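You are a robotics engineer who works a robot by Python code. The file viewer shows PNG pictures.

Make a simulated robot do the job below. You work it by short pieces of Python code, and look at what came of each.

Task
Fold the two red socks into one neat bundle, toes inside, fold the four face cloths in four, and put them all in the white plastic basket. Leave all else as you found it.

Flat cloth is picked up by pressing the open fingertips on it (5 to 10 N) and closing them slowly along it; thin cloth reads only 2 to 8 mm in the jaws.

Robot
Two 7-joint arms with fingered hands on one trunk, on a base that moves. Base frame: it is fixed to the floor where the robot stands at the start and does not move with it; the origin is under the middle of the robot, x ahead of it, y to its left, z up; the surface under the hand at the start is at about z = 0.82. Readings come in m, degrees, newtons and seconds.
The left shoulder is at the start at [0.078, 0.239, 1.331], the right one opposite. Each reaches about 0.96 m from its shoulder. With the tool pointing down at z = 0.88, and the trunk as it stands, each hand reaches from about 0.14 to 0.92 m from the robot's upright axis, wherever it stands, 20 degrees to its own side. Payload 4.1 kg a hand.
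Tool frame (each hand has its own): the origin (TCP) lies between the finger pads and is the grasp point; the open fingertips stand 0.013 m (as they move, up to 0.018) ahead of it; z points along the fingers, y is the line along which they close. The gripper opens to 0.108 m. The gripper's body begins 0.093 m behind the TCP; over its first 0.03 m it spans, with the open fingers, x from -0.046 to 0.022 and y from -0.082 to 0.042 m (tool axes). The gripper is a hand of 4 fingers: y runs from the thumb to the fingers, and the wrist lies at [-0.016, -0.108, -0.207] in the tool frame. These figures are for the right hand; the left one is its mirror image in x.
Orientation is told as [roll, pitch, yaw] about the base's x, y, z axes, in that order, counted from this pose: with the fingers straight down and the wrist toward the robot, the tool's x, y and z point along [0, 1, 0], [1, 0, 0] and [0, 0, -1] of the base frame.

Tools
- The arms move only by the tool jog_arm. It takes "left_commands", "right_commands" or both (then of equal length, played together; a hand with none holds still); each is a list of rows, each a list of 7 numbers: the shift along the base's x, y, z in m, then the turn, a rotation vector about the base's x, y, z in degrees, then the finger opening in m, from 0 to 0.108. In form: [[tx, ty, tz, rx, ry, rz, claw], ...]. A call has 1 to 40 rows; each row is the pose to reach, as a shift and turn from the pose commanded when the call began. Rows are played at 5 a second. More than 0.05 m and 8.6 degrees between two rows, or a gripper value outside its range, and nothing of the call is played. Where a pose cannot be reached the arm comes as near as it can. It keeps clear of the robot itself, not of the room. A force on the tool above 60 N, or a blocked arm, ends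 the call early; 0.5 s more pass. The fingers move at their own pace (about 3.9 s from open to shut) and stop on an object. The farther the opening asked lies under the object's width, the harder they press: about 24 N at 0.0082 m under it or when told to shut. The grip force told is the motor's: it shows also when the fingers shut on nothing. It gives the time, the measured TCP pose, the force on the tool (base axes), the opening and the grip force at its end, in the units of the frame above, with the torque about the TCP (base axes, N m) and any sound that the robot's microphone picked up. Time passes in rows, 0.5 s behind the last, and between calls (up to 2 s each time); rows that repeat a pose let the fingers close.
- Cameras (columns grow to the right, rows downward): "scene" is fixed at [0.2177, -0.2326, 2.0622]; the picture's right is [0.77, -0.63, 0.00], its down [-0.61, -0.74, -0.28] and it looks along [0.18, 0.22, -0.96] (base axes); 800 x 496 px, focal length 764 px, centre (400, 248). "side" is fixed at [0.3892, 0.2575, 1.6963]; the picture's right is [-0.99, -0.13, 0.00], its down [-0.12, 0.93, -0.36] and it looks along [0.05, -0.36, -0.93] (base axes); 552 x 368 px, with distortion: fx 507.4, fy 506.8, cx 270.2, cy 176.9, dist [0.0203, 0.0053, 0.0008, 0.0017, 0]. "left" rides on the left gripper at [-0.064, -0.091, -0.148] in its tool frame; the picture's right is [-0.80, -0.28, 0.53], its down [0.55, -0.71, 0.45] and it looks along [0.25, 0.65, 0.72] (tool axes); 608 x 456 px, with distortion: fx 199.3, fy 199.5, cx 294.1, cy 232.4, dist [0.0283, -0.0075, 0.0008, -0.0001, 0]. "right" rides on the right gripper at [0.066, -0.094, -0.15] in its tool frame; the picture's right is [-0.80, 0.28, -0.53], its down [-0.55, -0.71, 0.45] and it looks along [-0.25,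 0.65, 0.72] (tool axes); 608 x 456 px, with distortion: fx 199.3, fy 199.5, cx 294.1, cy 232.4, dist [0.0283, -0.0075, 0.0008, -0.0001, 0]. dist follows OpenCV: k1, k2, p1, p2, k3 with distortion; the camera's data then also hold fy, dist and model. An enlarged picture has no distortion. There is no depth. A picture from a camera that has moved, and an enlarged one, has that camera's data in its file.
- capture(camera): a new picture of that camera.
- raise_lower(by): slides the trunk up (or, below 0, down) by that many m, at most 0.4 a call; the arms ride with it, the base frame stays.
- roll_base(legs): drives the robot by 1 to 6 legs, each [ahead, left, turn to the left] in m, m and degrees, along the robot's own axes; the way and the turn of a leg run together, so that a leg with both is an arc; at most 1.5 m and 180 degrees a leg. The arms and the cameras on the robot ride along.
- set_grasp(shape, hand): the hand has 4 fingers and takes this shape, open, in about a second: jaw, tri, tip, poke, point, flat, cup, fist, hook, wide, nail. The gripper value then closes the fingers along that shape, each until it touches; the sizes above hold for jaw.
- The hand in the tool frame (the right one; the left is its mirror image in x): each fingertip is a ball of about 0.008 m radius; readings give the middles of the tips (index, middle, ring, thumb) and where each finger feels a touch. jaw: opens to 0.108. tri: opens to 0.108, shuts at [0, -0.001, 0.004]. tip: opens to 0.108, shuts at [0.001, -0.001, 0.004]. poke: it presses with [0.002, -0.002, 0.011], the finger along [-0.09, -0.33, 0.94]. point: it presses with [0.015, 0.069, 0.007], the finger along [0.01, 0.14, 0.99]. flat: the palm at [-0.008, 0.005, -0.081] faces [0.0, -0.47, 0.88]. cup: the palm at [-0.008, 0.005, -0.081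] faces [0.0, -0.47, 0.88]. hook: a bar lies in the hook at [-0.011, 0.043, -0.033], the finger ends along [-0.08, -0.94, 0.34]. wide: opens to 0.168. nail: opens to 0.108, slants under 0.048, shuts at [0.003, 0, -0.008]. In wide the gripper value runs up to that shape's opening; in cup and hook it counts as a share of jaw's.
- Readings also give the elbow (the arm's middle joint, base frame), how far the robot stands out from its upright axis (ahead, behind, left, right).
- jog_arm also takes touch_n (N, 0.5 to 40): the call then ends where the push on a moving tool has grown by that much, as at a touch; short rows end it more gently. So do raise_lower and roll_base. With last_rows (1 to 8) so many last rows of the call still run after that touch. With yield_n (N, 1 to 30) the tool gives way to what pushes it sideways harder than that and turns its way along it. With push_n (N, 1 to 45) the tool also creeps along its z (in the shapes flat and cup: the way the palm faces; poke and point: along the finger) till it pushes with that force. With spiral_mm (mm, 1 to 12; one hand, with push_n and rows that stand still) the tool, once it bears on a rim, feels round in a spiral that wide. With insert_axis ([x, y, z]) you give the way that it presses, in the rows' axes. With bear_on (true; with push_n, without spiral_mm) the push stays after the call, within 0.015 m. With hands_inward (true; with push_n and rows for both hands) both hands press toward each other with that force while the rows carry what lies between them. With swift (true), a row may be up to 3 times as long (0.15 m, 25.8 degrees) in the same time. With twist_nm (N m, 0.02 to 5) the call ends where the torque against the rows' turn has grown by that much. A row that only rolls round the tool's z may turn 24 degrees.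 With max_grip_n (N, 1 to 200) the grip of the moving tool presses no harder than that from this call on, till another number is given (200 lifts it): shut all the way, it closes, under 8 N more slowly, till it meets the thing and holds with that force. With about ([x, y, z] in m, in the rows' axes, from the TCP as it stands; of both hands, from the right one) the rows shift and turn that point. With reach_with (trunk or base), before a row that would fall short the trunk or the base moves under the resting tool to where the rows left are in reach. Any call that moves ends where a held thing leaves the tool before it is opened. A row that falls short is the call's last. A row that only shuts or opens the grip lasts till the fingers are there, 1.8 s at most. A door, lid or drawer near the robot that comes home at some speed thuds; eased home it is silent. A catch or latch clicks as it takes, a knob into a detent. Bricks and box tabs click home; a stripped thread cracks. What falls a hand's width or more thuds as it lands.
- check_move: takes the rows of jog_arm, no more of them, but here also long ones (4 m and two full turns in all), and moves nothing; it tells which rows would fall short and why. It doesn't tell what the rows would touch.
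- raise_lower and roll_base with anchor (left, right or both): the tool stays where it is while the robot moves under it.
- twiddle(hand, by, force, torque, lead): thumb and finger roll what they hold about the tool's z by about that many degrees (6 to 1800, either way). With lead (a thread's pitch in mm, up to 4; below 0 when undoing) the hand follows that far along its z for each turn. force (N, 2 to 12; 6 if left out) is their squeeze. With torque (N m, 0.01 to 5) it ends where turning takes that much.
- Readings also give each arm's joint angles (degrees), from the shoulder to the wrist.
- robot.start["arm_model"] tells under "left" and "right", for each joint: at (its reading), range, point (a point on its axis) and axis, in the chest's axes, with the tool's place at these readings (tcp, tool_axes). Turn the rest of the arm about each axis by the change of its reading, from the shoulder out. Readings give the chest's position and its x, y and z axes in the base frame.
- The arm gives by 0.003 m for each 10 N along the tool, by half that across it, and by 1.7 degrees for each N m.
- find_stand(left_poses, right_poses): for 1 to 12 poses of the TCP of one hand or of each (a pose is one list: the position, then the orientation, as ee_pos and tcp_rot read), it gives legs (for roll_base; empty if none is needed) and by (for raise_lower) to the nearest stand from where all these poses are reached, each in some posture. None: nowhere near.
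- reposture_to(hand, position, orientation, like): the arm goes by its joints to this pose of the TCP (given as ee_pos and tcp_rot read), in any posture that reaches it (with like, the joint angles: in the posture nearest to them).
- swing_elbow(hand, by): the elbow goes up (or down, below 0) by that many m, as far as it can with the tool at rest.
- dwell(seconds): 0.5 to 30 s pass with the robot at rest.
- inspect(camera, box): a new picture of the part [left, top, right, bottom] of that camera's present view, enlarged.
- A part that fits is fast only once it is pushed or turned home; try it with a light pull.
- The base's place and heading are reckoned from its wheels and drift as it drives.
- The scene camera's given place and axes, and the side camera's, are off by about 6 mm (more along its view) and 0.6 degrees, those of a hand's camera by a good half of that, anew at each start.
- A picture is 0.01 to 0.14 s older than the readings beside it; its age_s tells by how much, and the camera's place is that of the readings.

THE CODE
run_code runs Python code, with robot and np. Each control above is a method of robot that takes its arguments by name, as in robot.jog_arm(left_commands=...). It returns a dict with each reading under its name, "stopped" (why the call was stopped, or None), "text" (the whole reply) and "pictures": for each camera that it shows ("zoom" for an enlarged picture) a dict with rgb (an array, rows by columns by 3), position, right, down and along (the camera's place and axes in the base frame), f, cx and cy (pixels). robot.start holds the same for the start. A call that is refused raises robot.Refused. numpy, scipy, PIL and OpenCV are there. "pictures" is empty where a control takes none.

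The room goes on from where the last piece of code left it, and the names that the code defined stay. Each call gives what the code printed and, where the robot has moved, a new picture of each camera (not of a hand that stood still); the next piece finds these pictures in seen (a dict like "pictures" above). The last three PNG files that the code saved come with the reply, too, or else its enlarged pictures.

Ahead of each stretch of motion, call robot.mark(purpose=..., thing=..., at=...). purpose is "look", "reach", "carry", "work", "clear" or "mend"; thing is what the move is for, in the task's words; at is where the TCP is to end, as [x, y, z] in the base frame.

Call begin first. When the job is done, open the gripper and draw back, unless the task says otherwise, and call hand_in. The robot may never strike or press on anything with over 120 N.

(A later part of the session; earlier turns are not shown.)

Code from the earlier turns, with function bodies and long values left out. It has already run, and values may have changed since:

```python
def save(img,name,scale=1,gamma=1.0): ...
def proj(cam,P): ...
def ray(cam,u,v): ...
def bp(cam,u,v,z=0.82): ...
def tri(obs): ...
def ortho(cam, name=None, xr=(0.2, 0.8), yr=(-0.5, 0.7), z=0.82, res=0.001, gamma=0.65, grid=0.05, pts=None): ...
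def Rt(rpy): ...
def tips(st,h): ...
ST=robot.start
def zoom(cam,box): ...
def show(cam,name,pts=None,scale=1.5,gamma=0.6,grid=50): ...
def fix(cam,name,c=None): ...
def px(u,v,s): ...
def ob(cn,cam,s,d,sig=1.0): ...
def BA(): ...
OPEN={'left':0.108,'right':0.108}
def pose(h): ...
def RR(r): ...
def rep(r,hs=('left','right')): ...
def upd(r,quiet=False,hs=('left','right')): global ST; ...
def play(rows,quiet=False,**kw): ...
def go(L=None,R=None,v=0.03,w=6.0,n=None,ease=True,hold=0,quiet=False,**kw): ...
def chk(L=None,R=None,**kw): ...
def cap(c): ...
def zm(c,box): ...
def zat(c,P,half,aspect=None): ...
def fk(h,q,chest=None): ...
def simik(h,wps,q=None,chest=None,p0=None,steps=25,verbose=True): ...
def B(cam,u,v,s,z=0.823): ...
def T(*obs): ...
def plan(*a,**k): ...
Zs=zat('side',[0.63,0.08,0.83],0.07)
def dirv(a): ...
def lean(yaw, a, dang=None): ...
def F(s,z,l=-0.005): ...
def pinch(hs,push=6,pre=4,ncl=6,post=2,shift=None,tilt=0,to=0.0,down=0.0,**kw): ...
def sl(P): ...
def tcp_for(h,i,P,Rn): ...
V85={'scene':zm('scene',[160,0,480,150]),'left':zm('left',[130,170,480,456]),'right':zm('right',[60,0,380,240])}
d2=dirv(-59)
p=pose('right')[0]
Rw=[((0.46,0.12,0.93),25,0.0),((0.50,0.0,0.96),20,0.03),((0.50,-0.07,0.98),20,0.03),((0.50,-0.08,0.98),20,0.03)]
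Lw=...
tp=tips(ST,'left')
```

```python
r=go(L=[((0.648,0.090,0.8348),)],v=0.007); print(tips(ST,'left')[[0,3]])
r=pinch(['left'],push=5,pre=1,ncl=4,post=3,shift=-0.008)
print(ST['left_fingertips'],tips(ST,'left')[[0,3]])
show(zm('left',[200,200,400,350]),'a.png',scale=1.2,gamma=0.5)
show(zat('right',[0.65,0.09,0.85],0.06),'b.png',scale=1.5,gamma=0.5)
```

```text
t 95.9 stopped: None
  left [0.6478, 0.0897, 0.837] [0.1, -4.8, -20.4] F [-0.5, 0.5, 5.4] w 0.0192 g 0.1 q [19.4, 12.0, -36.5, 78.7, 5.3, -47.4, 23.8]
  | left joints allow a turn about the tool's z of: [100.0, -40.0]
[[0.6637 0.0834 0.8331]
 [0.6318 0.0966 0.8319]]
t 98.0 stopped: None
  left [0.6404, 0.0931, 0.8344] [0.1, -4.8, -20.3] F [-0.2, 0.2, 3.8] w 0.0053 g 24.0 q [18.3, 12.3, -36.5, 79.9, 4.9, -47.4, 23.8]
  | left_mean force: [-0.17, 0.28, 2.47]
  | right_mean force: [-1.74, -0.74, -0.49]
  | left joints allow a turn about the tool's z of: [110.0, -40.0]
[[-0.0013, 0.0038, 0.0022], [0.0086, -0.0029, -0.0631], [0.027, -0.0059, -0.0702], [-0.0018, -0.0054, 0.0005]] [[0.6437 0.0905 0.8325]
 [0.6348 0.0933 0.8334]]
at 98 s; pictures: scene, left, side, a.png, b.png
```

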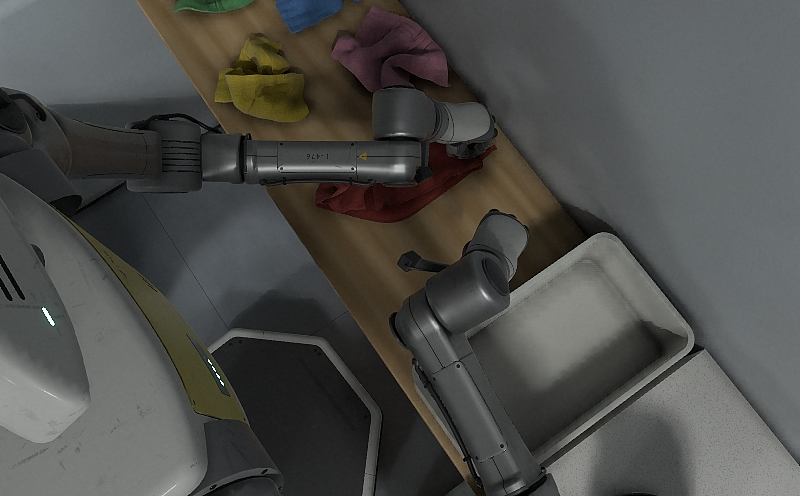

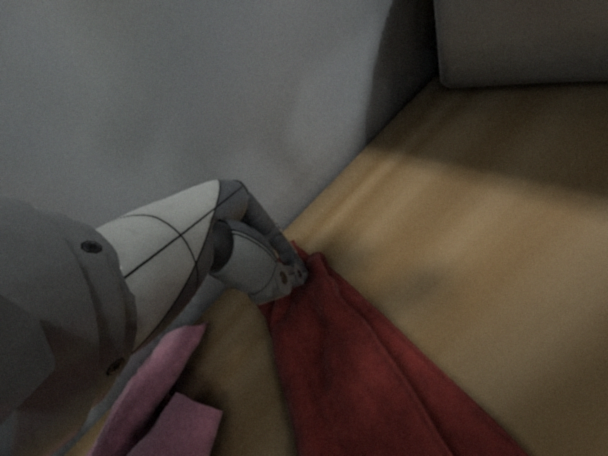

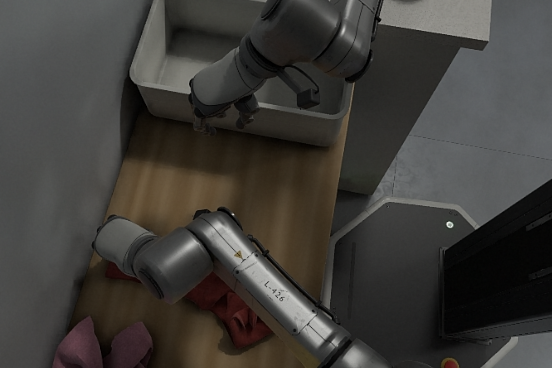

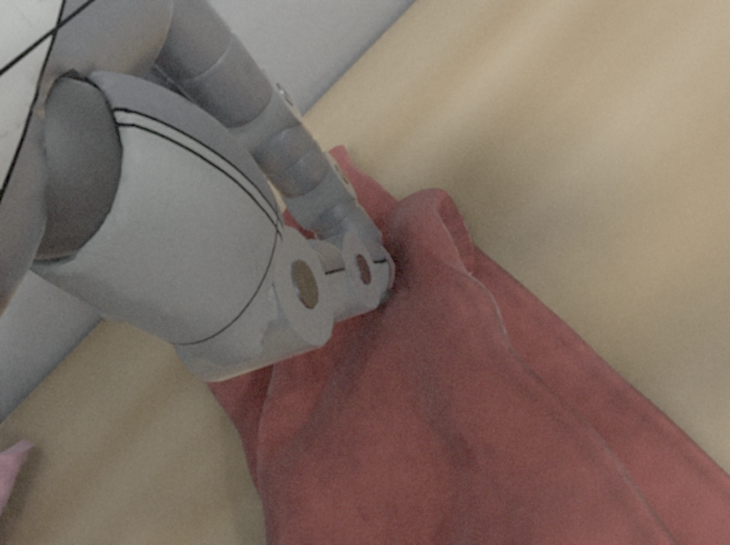

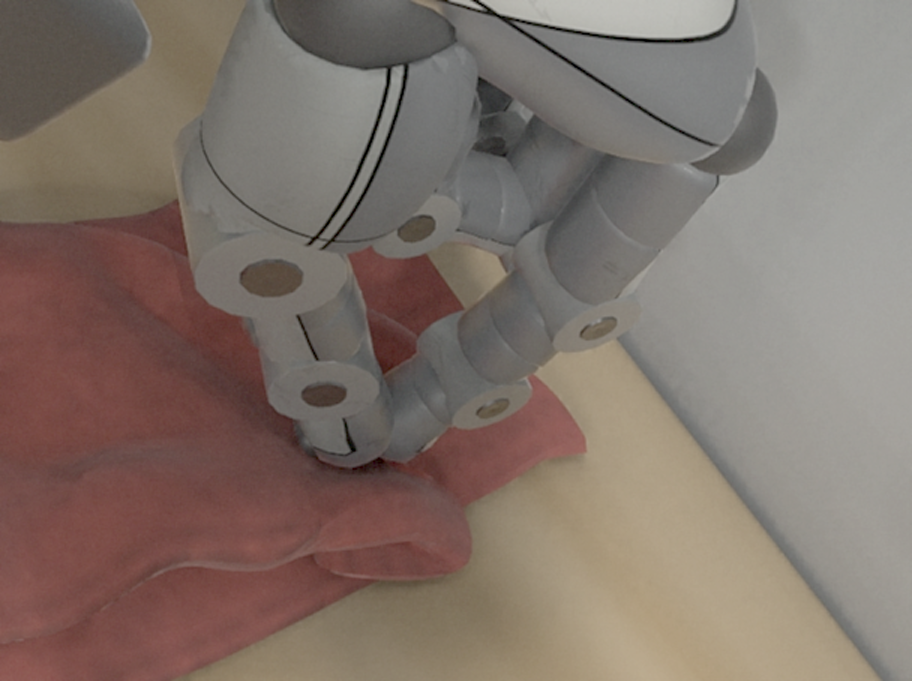

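```python
p=pose('left')[0]
r=go(L=[(p+[-0.003,0.001,0.02],)],v=0.007,hold=1)
print(ST['left_fingertips'])
show(zat('right',[0.65,0.09,0.85],0.06),'b.png',scale=1.5,gamma=0.5)
```

```text
t 99.3 stopped: stopped in row 5 (left hand): the held thing left the tool; the commanded pose is now the measured one
  left [0.6374, 0.0938, 0.8515] [0.1, -4.8, -20.3] F [-0.7, 0.2, 1.3] w 0.0003 g 1.2 q [17.9, 13.1, -36.3, 83.7, 5.3, -50.5, 23.8]
  | left joints allow a turn about the tool's z of: [120.0, -40.0]
  | stopped in row 5 (left hand): the held thing left the tool; the commanded pose is now the measured one
[[-0.0007, 0.0062, 0.004], [0.0093, -0.0044, -0.0552], [0.0272, -0.0075, -0.063], [-0.0008, -0.0079, 0.0035]]
at 99 s; pictures: scene, left, side, b.png
```

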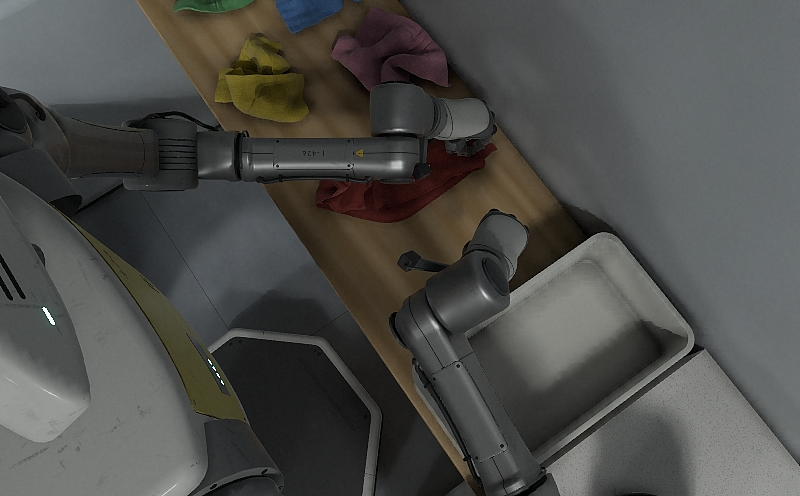

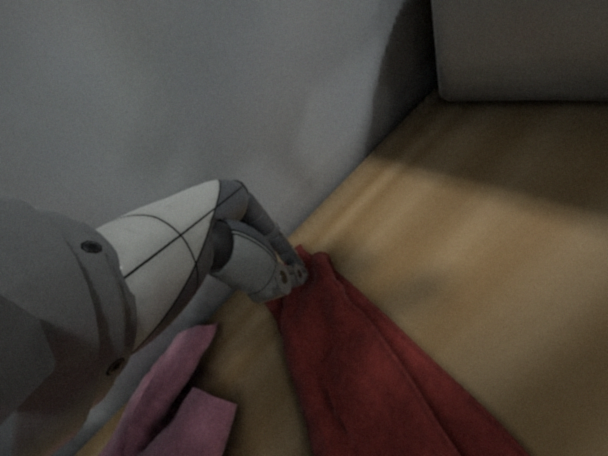

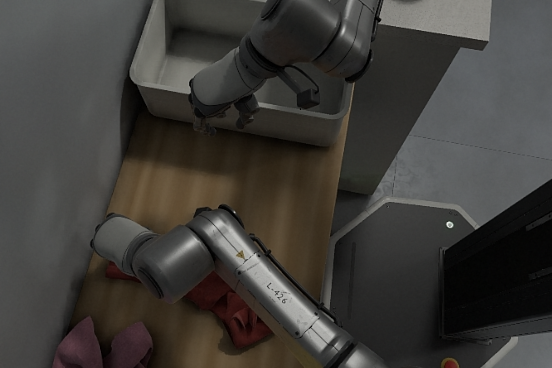

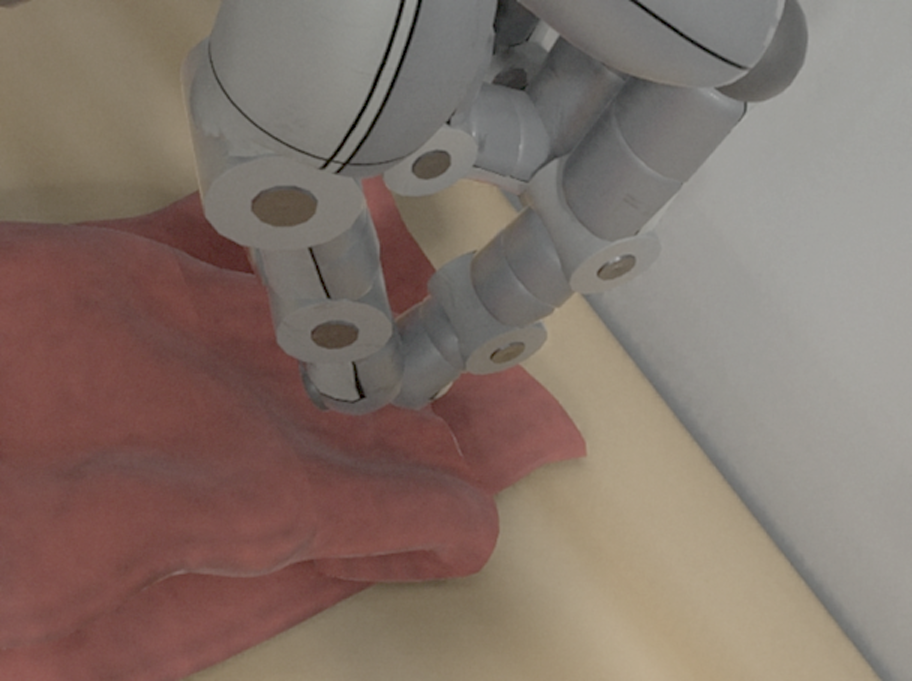

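```python
a=zat('scene',[0.45,0.18,0.83],0.08); b=zat('side',[0.47,0.15,0.83],0.08)
Rm=Rt([-0.2,-3.0,-52.4]); p0=np.array([0.4091,0.2293,0.8485])
for u,v in [((455,155),(418,430)),((440,212),(476,399)),((452,65),(356,490))]:
    P,e=T((a,*u,1.2),(b,*v,1.5)); print(Rm.T@(P-p0),e)
# wall line from the table's back edge
sd_=cap('side')
w1=B(Zs,240,0,2,0.82); w2=B(Zs,5,742,2,0.82); print(w1,w2)
```

```text
[ 0.0181  0.0588 -0.037 ] 0.7
[ 0.0013  0.0586 -0.0374] 2.8
[ 0.0392  0.0533 -0.0446] 0.9
[0.7099 0.0124 0.82  ] [0.719 0.16  0.82 ]
at 99 s; pictures: 195_zoom.png, 197_zoom.png
```

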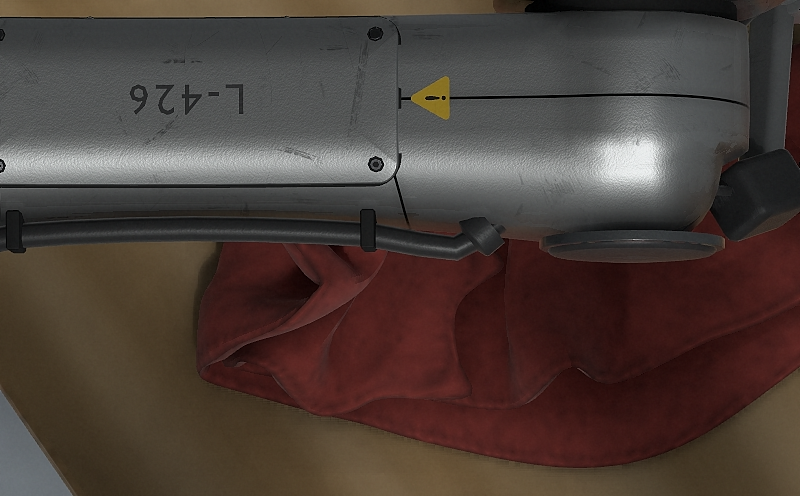

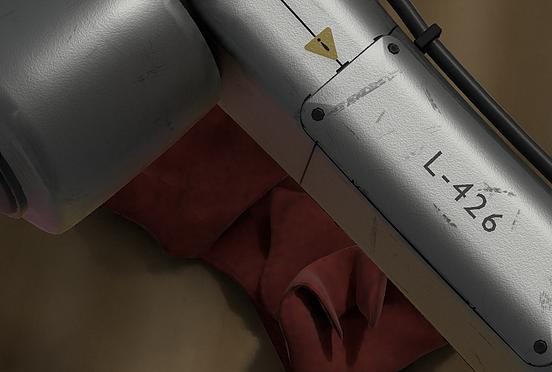

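```python
robot.mark(purpose="mend",thing="cuffs of the red socks",at=[0.64,0.107,0.835])
r=go(L=[((0.618,0.104,0.878),-3)],v=0.015,quiet=True)
r=upd(robot.set_grasp(shape='jaw',hand='left'),quiet=True); OPEN['left']=0.108
r=go(L=[((0.622,0.105,0.872),-3,0.03)],n=1,hold=1,quiet=True); print(ST['left_width'])
if ST['left_width']>0.04: r=go(L=[((0.622,0.105,0.872),-3,0.03)],n=1,hold=3,quiet=True); print(ST['left_width'])
assert ST['left_width']<0.04
r=go(L=[((0.647,0.106,0.86),-3),((0.6505,0.106,0.848),-3)],v=0.012)
tp=tips(ST,'left'); print(tp); tp[:,2]=0.824
show(zat('right',[0.65,0.10,0.85],0.07),'b.png',tp,scale=1.5,gamma=0.5)
show(zat('scene',[0.66,0.10,0.85],0.07),'c.png',tp,scale=1.2,gamma=0.5)
```

```text
0.0648
0.0294
t 105.4 stopped: None
  left [0.6506, 0.1064, 0.8478] [0.0, -0.2, -2.7] F [-0.3, 1.3, 1.2] w 0.0297 g 0.0 q [22.6, 13.5, -41.2, 78.8, -1.8, -59.0, 47.8]
  | left joints allow a turn about the tool's z of: [110.0, -60.0]
[[0.6715 0.0957 0.8441]
 [0.6743 0.1151 0.8436]
 [0.6741 0.1321 0.8475]
 [0.6271 0.1087 0.8451]]
at 105 s; pictures: scene, left, side, b.png, c.png
```

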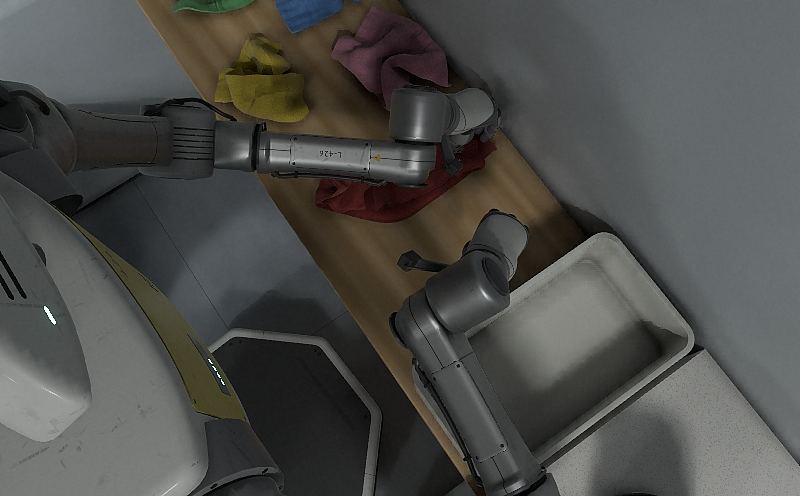

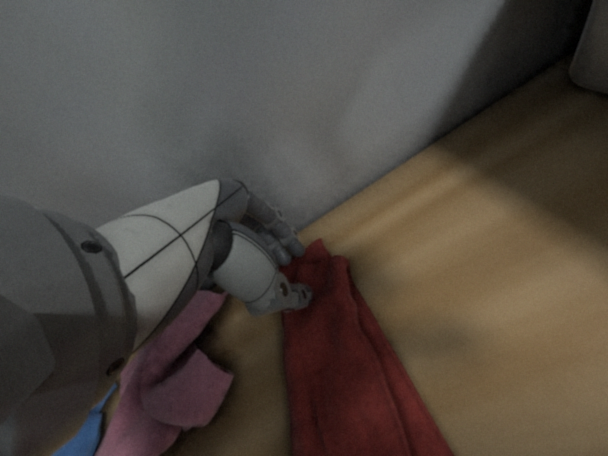

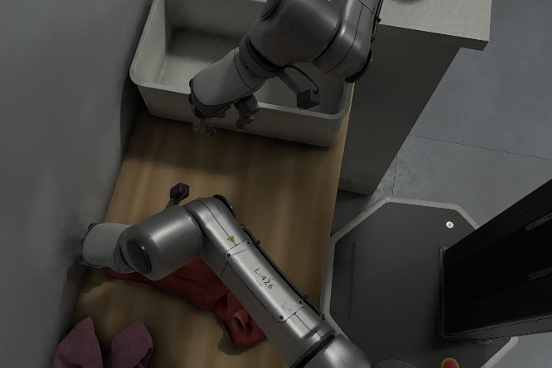

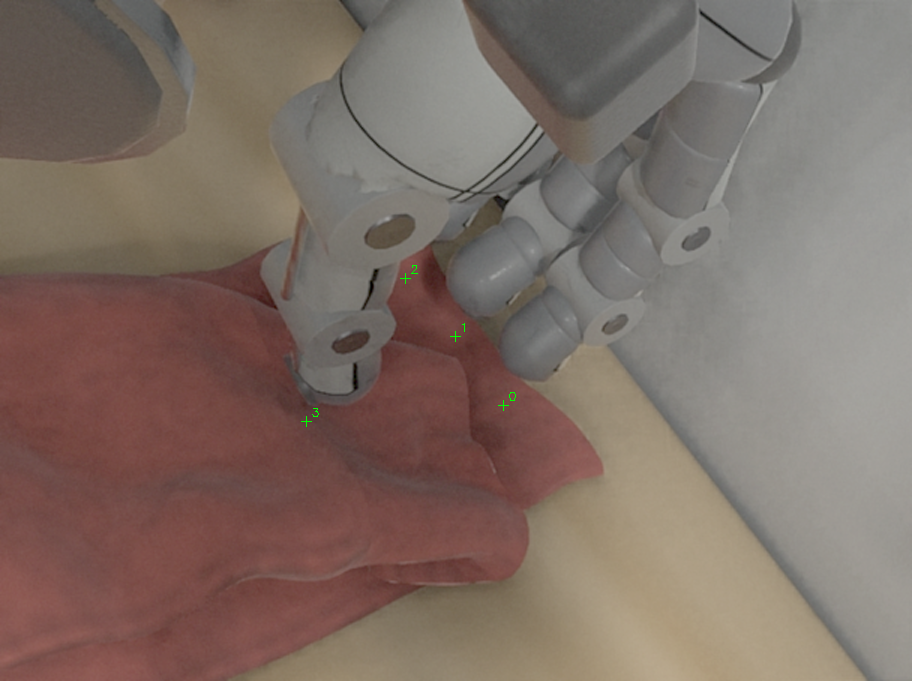

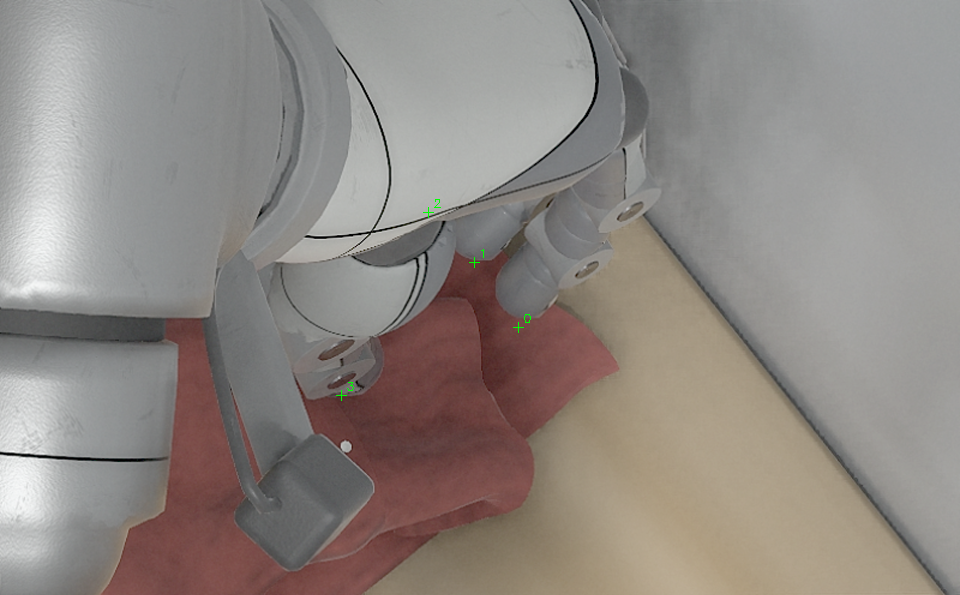

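```python
r=go(L=[((0.6515,0.1065,0.8315),-3)],v=0.007); print(tips(ST,'left'))
r=pinch(['left'],push=8,pre=1,ncl=6,post=3,shift=-0.008)
print(ST['left_fingertips'],tips(ST,'left'))
show(zm('left',[200,200,400,350]),'a.png',scale=1.2,gamma=0.5)
show(zat('right',[0.65,0.10,0.85],0.06),'b.png',scale=1.5,gamma=0.5)
```

```text
t 106.5 stopped: None
  left [0.6518, 0.106, 0.8352] [-0.4, 0.2, -3.2] F [-1.3, 0.5, 8.2] w 0.0301 g 0.0 q [23.0, 13.0, -41.3, 75.8, -1.1, -56.5, 47.3]
  | left joints allow a turn about the tool's z of: [100.0, -60.0]
[[0.6726 0.0951 0.8314]
 [0.6755 0.1145 0.8308]
 [0.6756 0.1315 0.8345]
 [0.6277 0.1079 0.8325]]
t 109.0 stopped: None
  left [0.6438, 0.1063, 0.8359] [-0.4, 0.1, -3.2] F [0.7, 0.1, 5.2] w 0.0 g 24.5 q [21.8, 13.3, -41.3, 77.7, -1.8, -57.3, 47.4]
  | left_mean force: [-0.09, 0.87, 8.13]
  | right_mean force: [0.17, 1.43, -0.3]
  | left joints allow a turn about the tool's z of: [110.0, -60.0]
[[-0.0105, 0.0014, 0.0036], [0.0107, 0.0043, 0.0034], [0.0266, 0.001, 0.0013], [0.0001, -0.0118, 0.0036]] [[0.6446 0.0957 0.8324]
 [0.6487 0.1167 0.8324]
 [0.6463 0.1328 0.8344]
 [0.632  0.107  0.8323]]
at 110 s; pictures: scene, left, side, a.png, b.png
```

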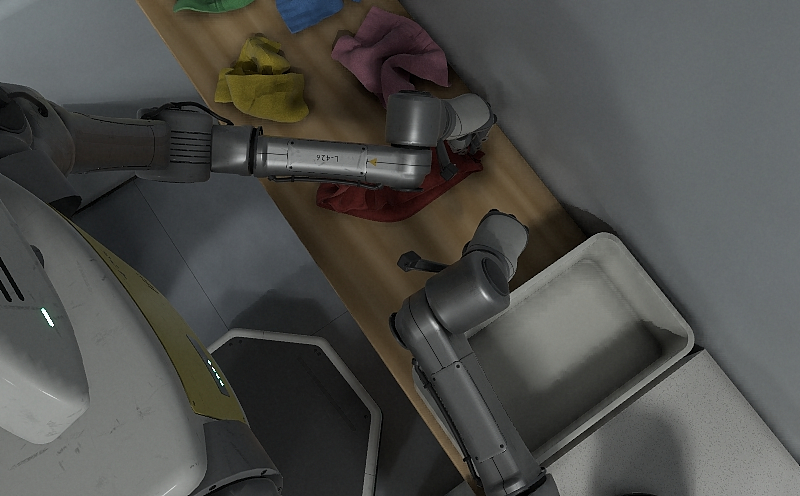

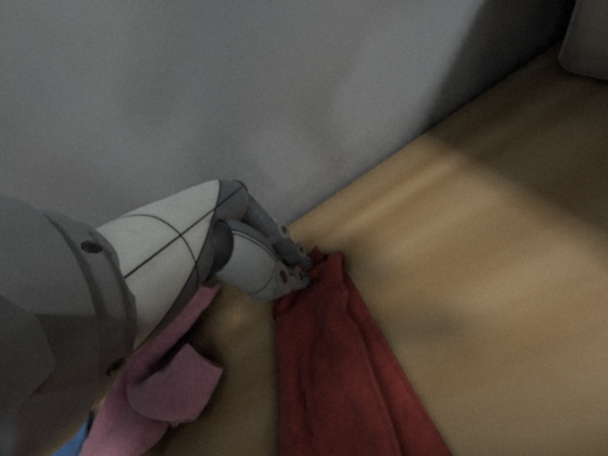

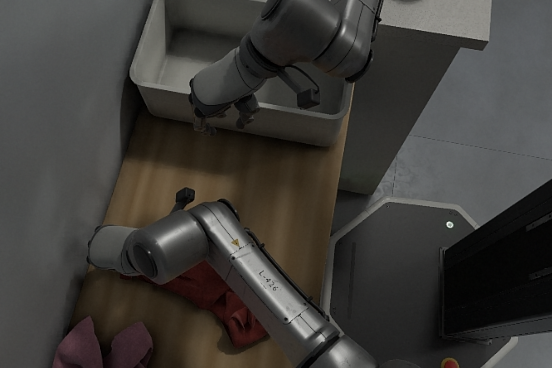

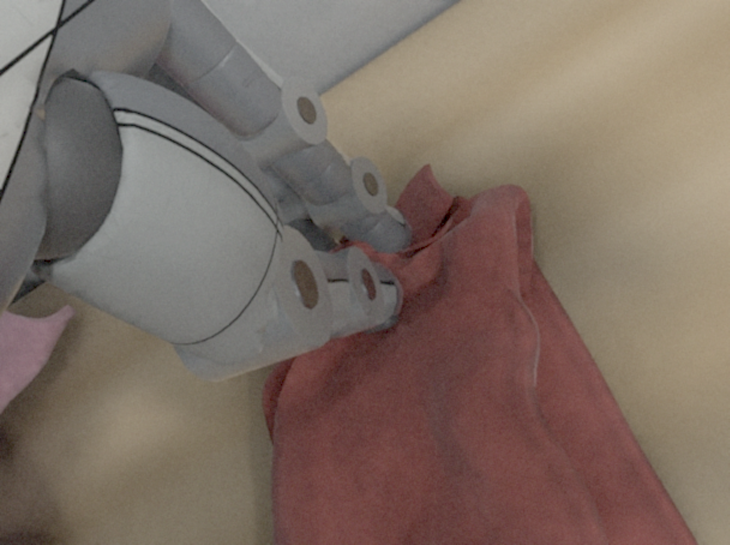

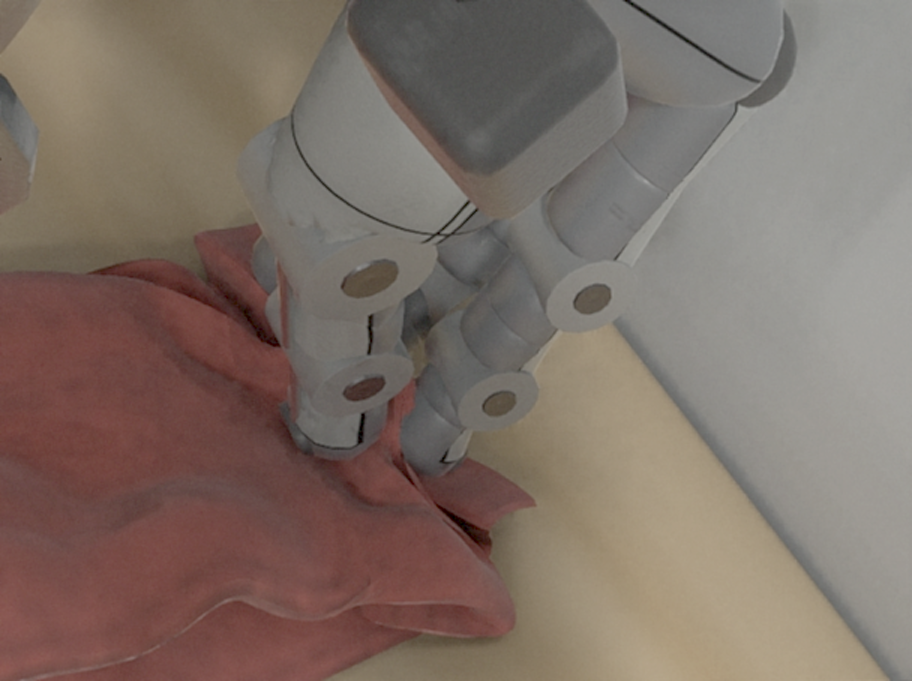

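```python
robot.mark(purpose="work",thing="fold cuffs of the red socks over the toes",at=[0.41,0.21,0.87])
p=pose('left')[0]
r=go(L=[(p+[-0.004,0.001,0.02],),(p+[-0.018,0.006,0.05],lean(-7,-2))],v=0.01)
print(ST['left_fingertips'])
show(zat('right',[0.61,0.11,0.86],0.08),'b.png',scale=1.5,gamma=0.5)
show(zm('left',[200,200,400,400]),'a.png',scale=1.2,gamma=0.5)
```

```text
t 111.6 stopped: None
  left [0.6254, 0.1126, 0.8827] [-0.1, -1.9, -7.1] F [0.3, 1.6, 0.3] w 0.0 g 24.1 q [19.0, 17.2, -41.0, 90.8, -0.3, -62.8, 43.4]
  | left joints allow a turn about the tool's z of: [160.0, -60.0]
[[-0.01, 0.0041, 0.0043], [0.0108, 0.0032, 0.0038], [0.0266, 0.001, 0.0013], [-0.0012, -0.0083, 0.0027]]
at 112 s; pictures: scene, left, side, b.png, a.png
```

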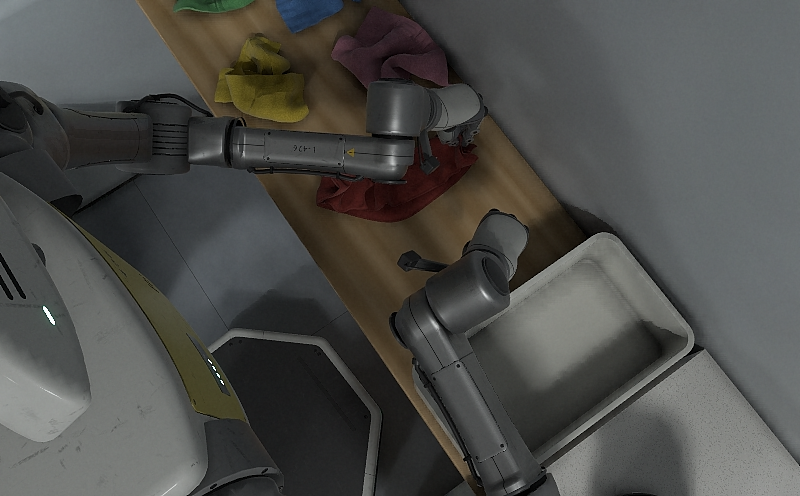

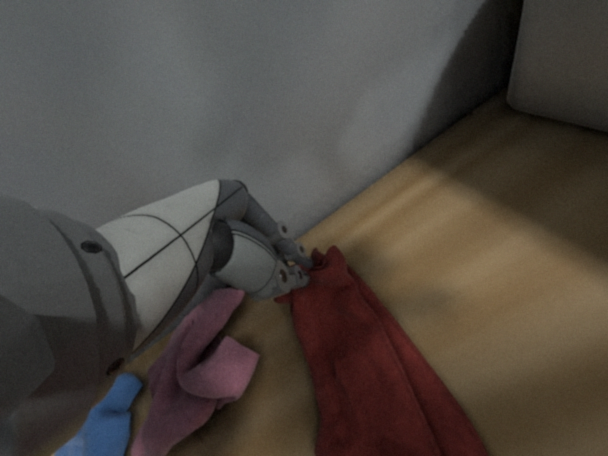

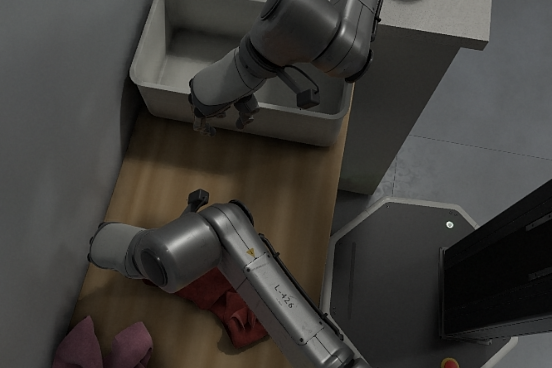

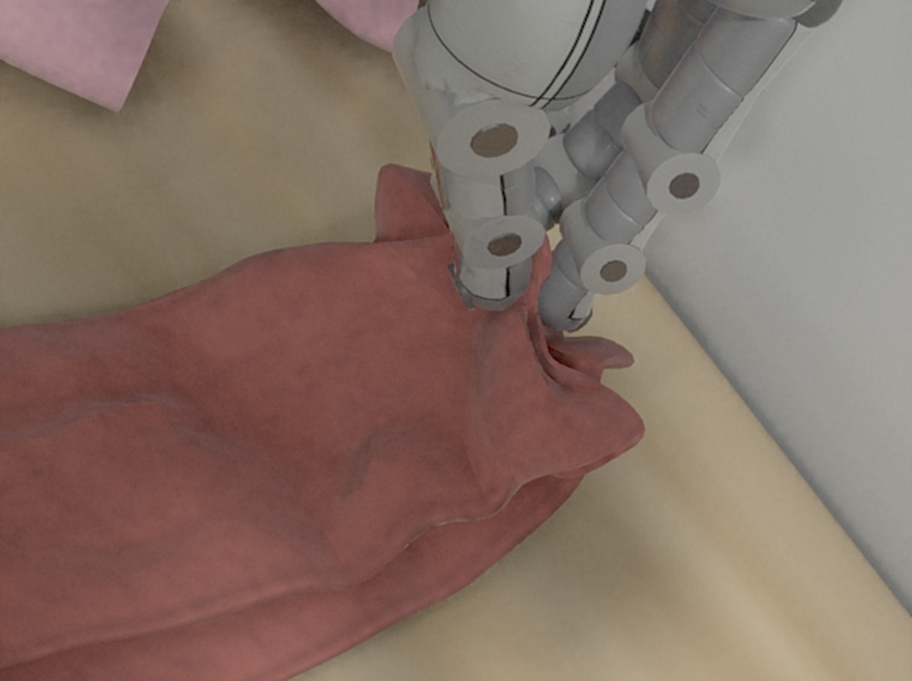

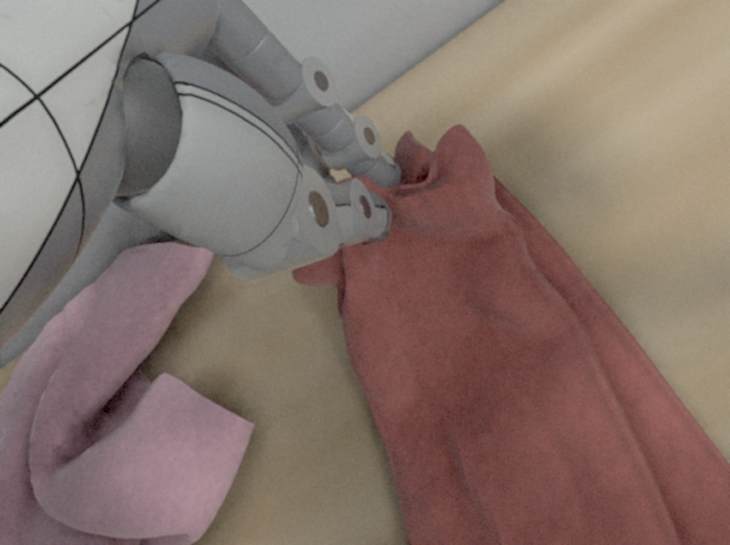

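```python
C=np.array([0.471,0.113,0]); n_=np.array([0.875,-0.485,0]); t_=np.array([0.485,0.875,0])
def G(u,h,v=0.073): return C+u*n_+v*t_+[0,0,0.833+h]
Lw=[(G(0.09,0.10),lean(-17,-5)),(G(0.03,0.125),lean(-29,-9)),(G(-0.04,0.115),lean(-43,-14)),(G(-0.088,0.08,0.07),lean(-52,-18))]
chk(Lw,v=0.014)
r=go(Lw,v=0.014)
show(zat('right',[0.46,0.16,0.86],0.10),'b.png',scale=1.5,gamma=0.5)
show(zat('scene',[0.46,0.16,0.86],0.10),'a.png',scale=1.3,gamma=0.5)
show(zat('side',[0.46,0.16,0.86],0.10),'c.png',scale=1.8,gamma=0.5)
```

```text
21 rows
every row is in reach
left fingertips at the last pose, as now bent (base frame): [[0.423, 0.207, 0.909], [0.439, 0.221, 0.91], [0.45, 0.233, 0.912], [0.422, 0.222, 0.907]]
t 117.0 stopped: None
  left [0.4281, 0.2162, 0.9131] [0.1, -17.9, -51.6] F [-0.4, 0.6, 0.8] w 0.0 g 23.9 q [-1.1, 59.1, -49.0, 120.6, 28.9, -17.3, 7.1]
  | left joints allow a turn about the tool's z of: [270.0, -90.0]
at 117 s; pictures: scene, left, side, b.png, a.png, c.png
```

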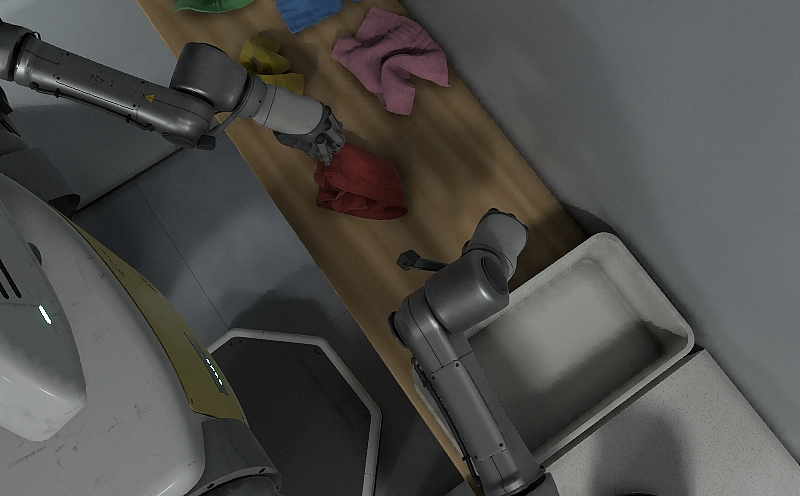

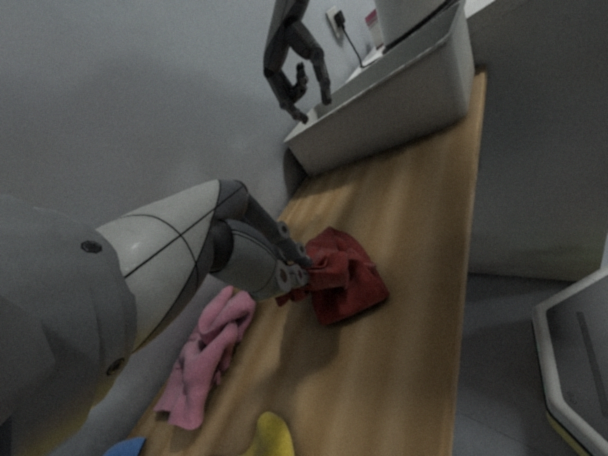

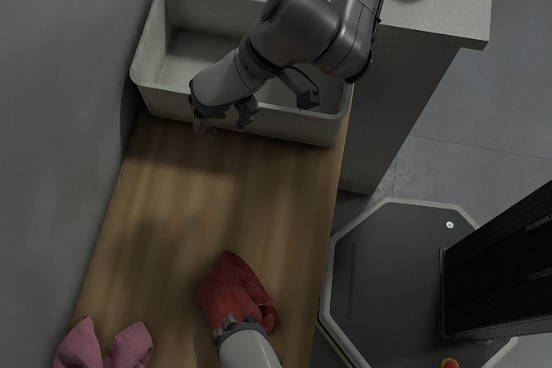

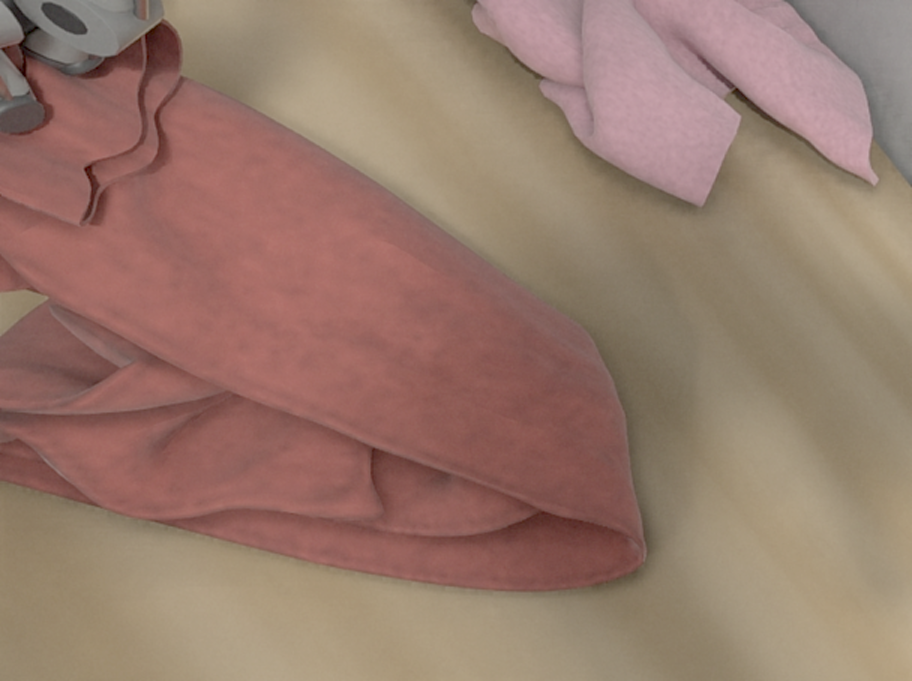

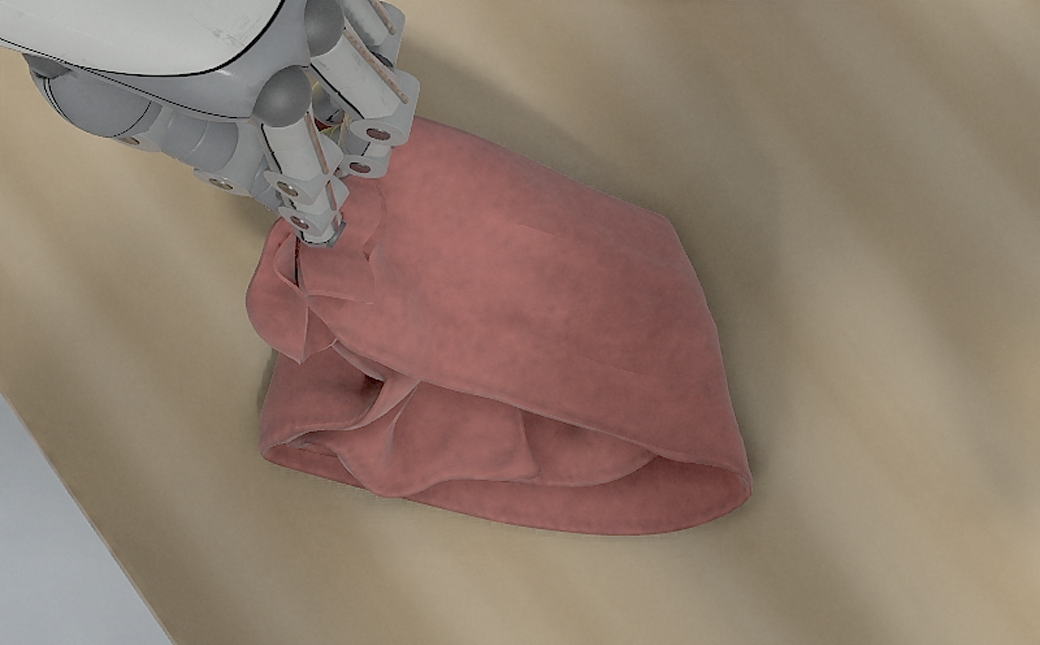

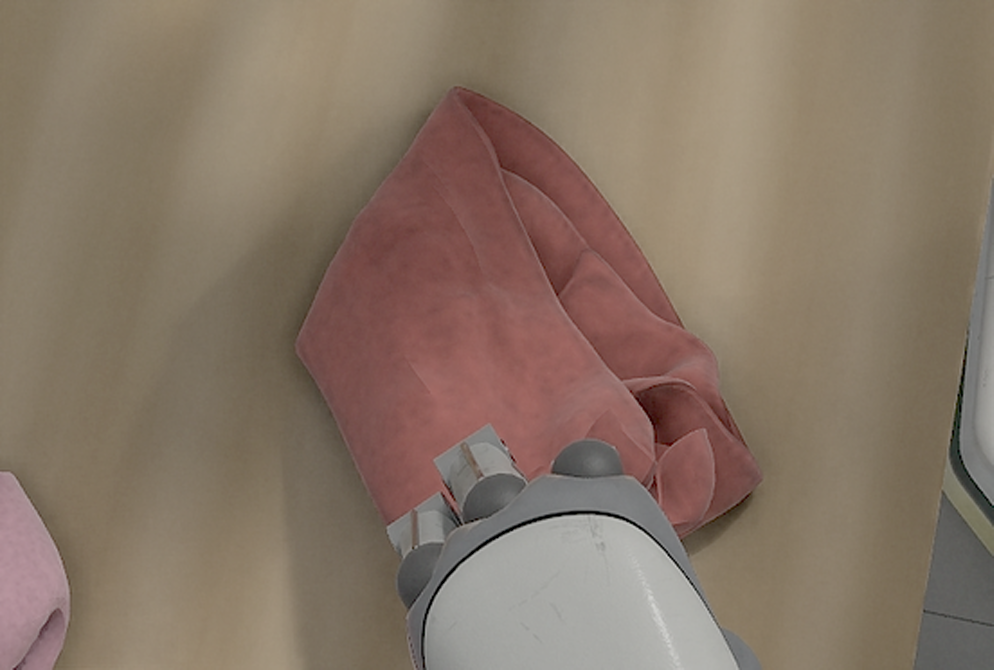

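```python
a=zat('scene',[0.46,0.16,0.86],0.10); b=zat('side',[0.46,0.16,0.86],0.10)
d=dirv(-58); lat=dirv(32)
for n,u,v in [('spineR',(752,490),(457,87)),('spineL',(665,215),(296,346)),('foldR',(260,452),(762,478)),('Bear',(537,477),(585,249)),('hemR',(373,302),(607,408)),('Bcuff',(303,362),(706,429))]:
    P,e=T((a,*u,1.3),(b,*v,1.8)); print(n,P,sl(P),e)
print(sl(pose('left')[0]))
ortho(b,'a.png',xr=(0.33,0.60),yr=(0.03,0.30),res=0.0004,z=0.835,grid=0.02)
```

```text
spineR [0.488  0.0798 0.8298] [-0.0371 -0.0032  0.8298] 0.8
spineL [0.5237 0.1675 0.8353] [0.0183 0.0736 0.8353] 0.2
foldR [0.3759 0.1876 0.8272] [ 0.1137 -0.0411  0.8272] 0.2
Bear [0.4391 0.1258 0.8284] [ 0.0277 -0.0203  0.8284] 1.0
hemR [0.4225 0.18   0.8981] [ 0.0826 -0.0056  0.8981] 1.1
Bcuff [0.3948 0.1811 0.8899] [ 0.0982 -0.0285  0.8899] 1.2
[0.1103 0.0183 0.9131]
at 117 s; pictures: a.png
```

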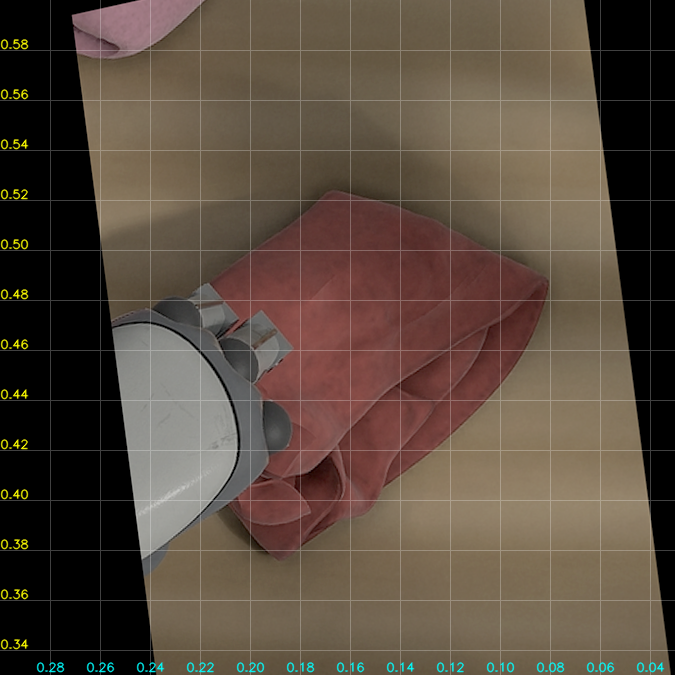

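```python
Lw=[(F(0.145,0.897,-0.004),lean(-56,-20)),(F(0.166,0.874,-0.012),lean(-58,-22))]
r=go(Lw,v=0.01)
a=zat('scene',[0.44,0.18,0.86],0.10); b=zat('side',[0.44,0.18,0.86],0.10)
show(a,'a.png',scale=1.3,gamma=0.5); show(b,'b.png',scale=1.8,gamma=0.5)
show(zm('left',[200,170,420,370]),'c.png',scale=1.4,gamma=0.5)
```

```text
t 119.5 stopped: None
  left [0.373, 0.2481, 0.8739] [0.2, -22.0, -58.4] F [-0.6, 1.2, 1.9] w 0.0 g 23.9 q [0.2, 66.8, -61.7, 114.3, 32.6, 4.1, -0.6]
  | left joints allow a turn about the tool's z of: [250.0, -80.0]
at 122 s; pictures: scene, left, side, a.png, b.png, c.png
```

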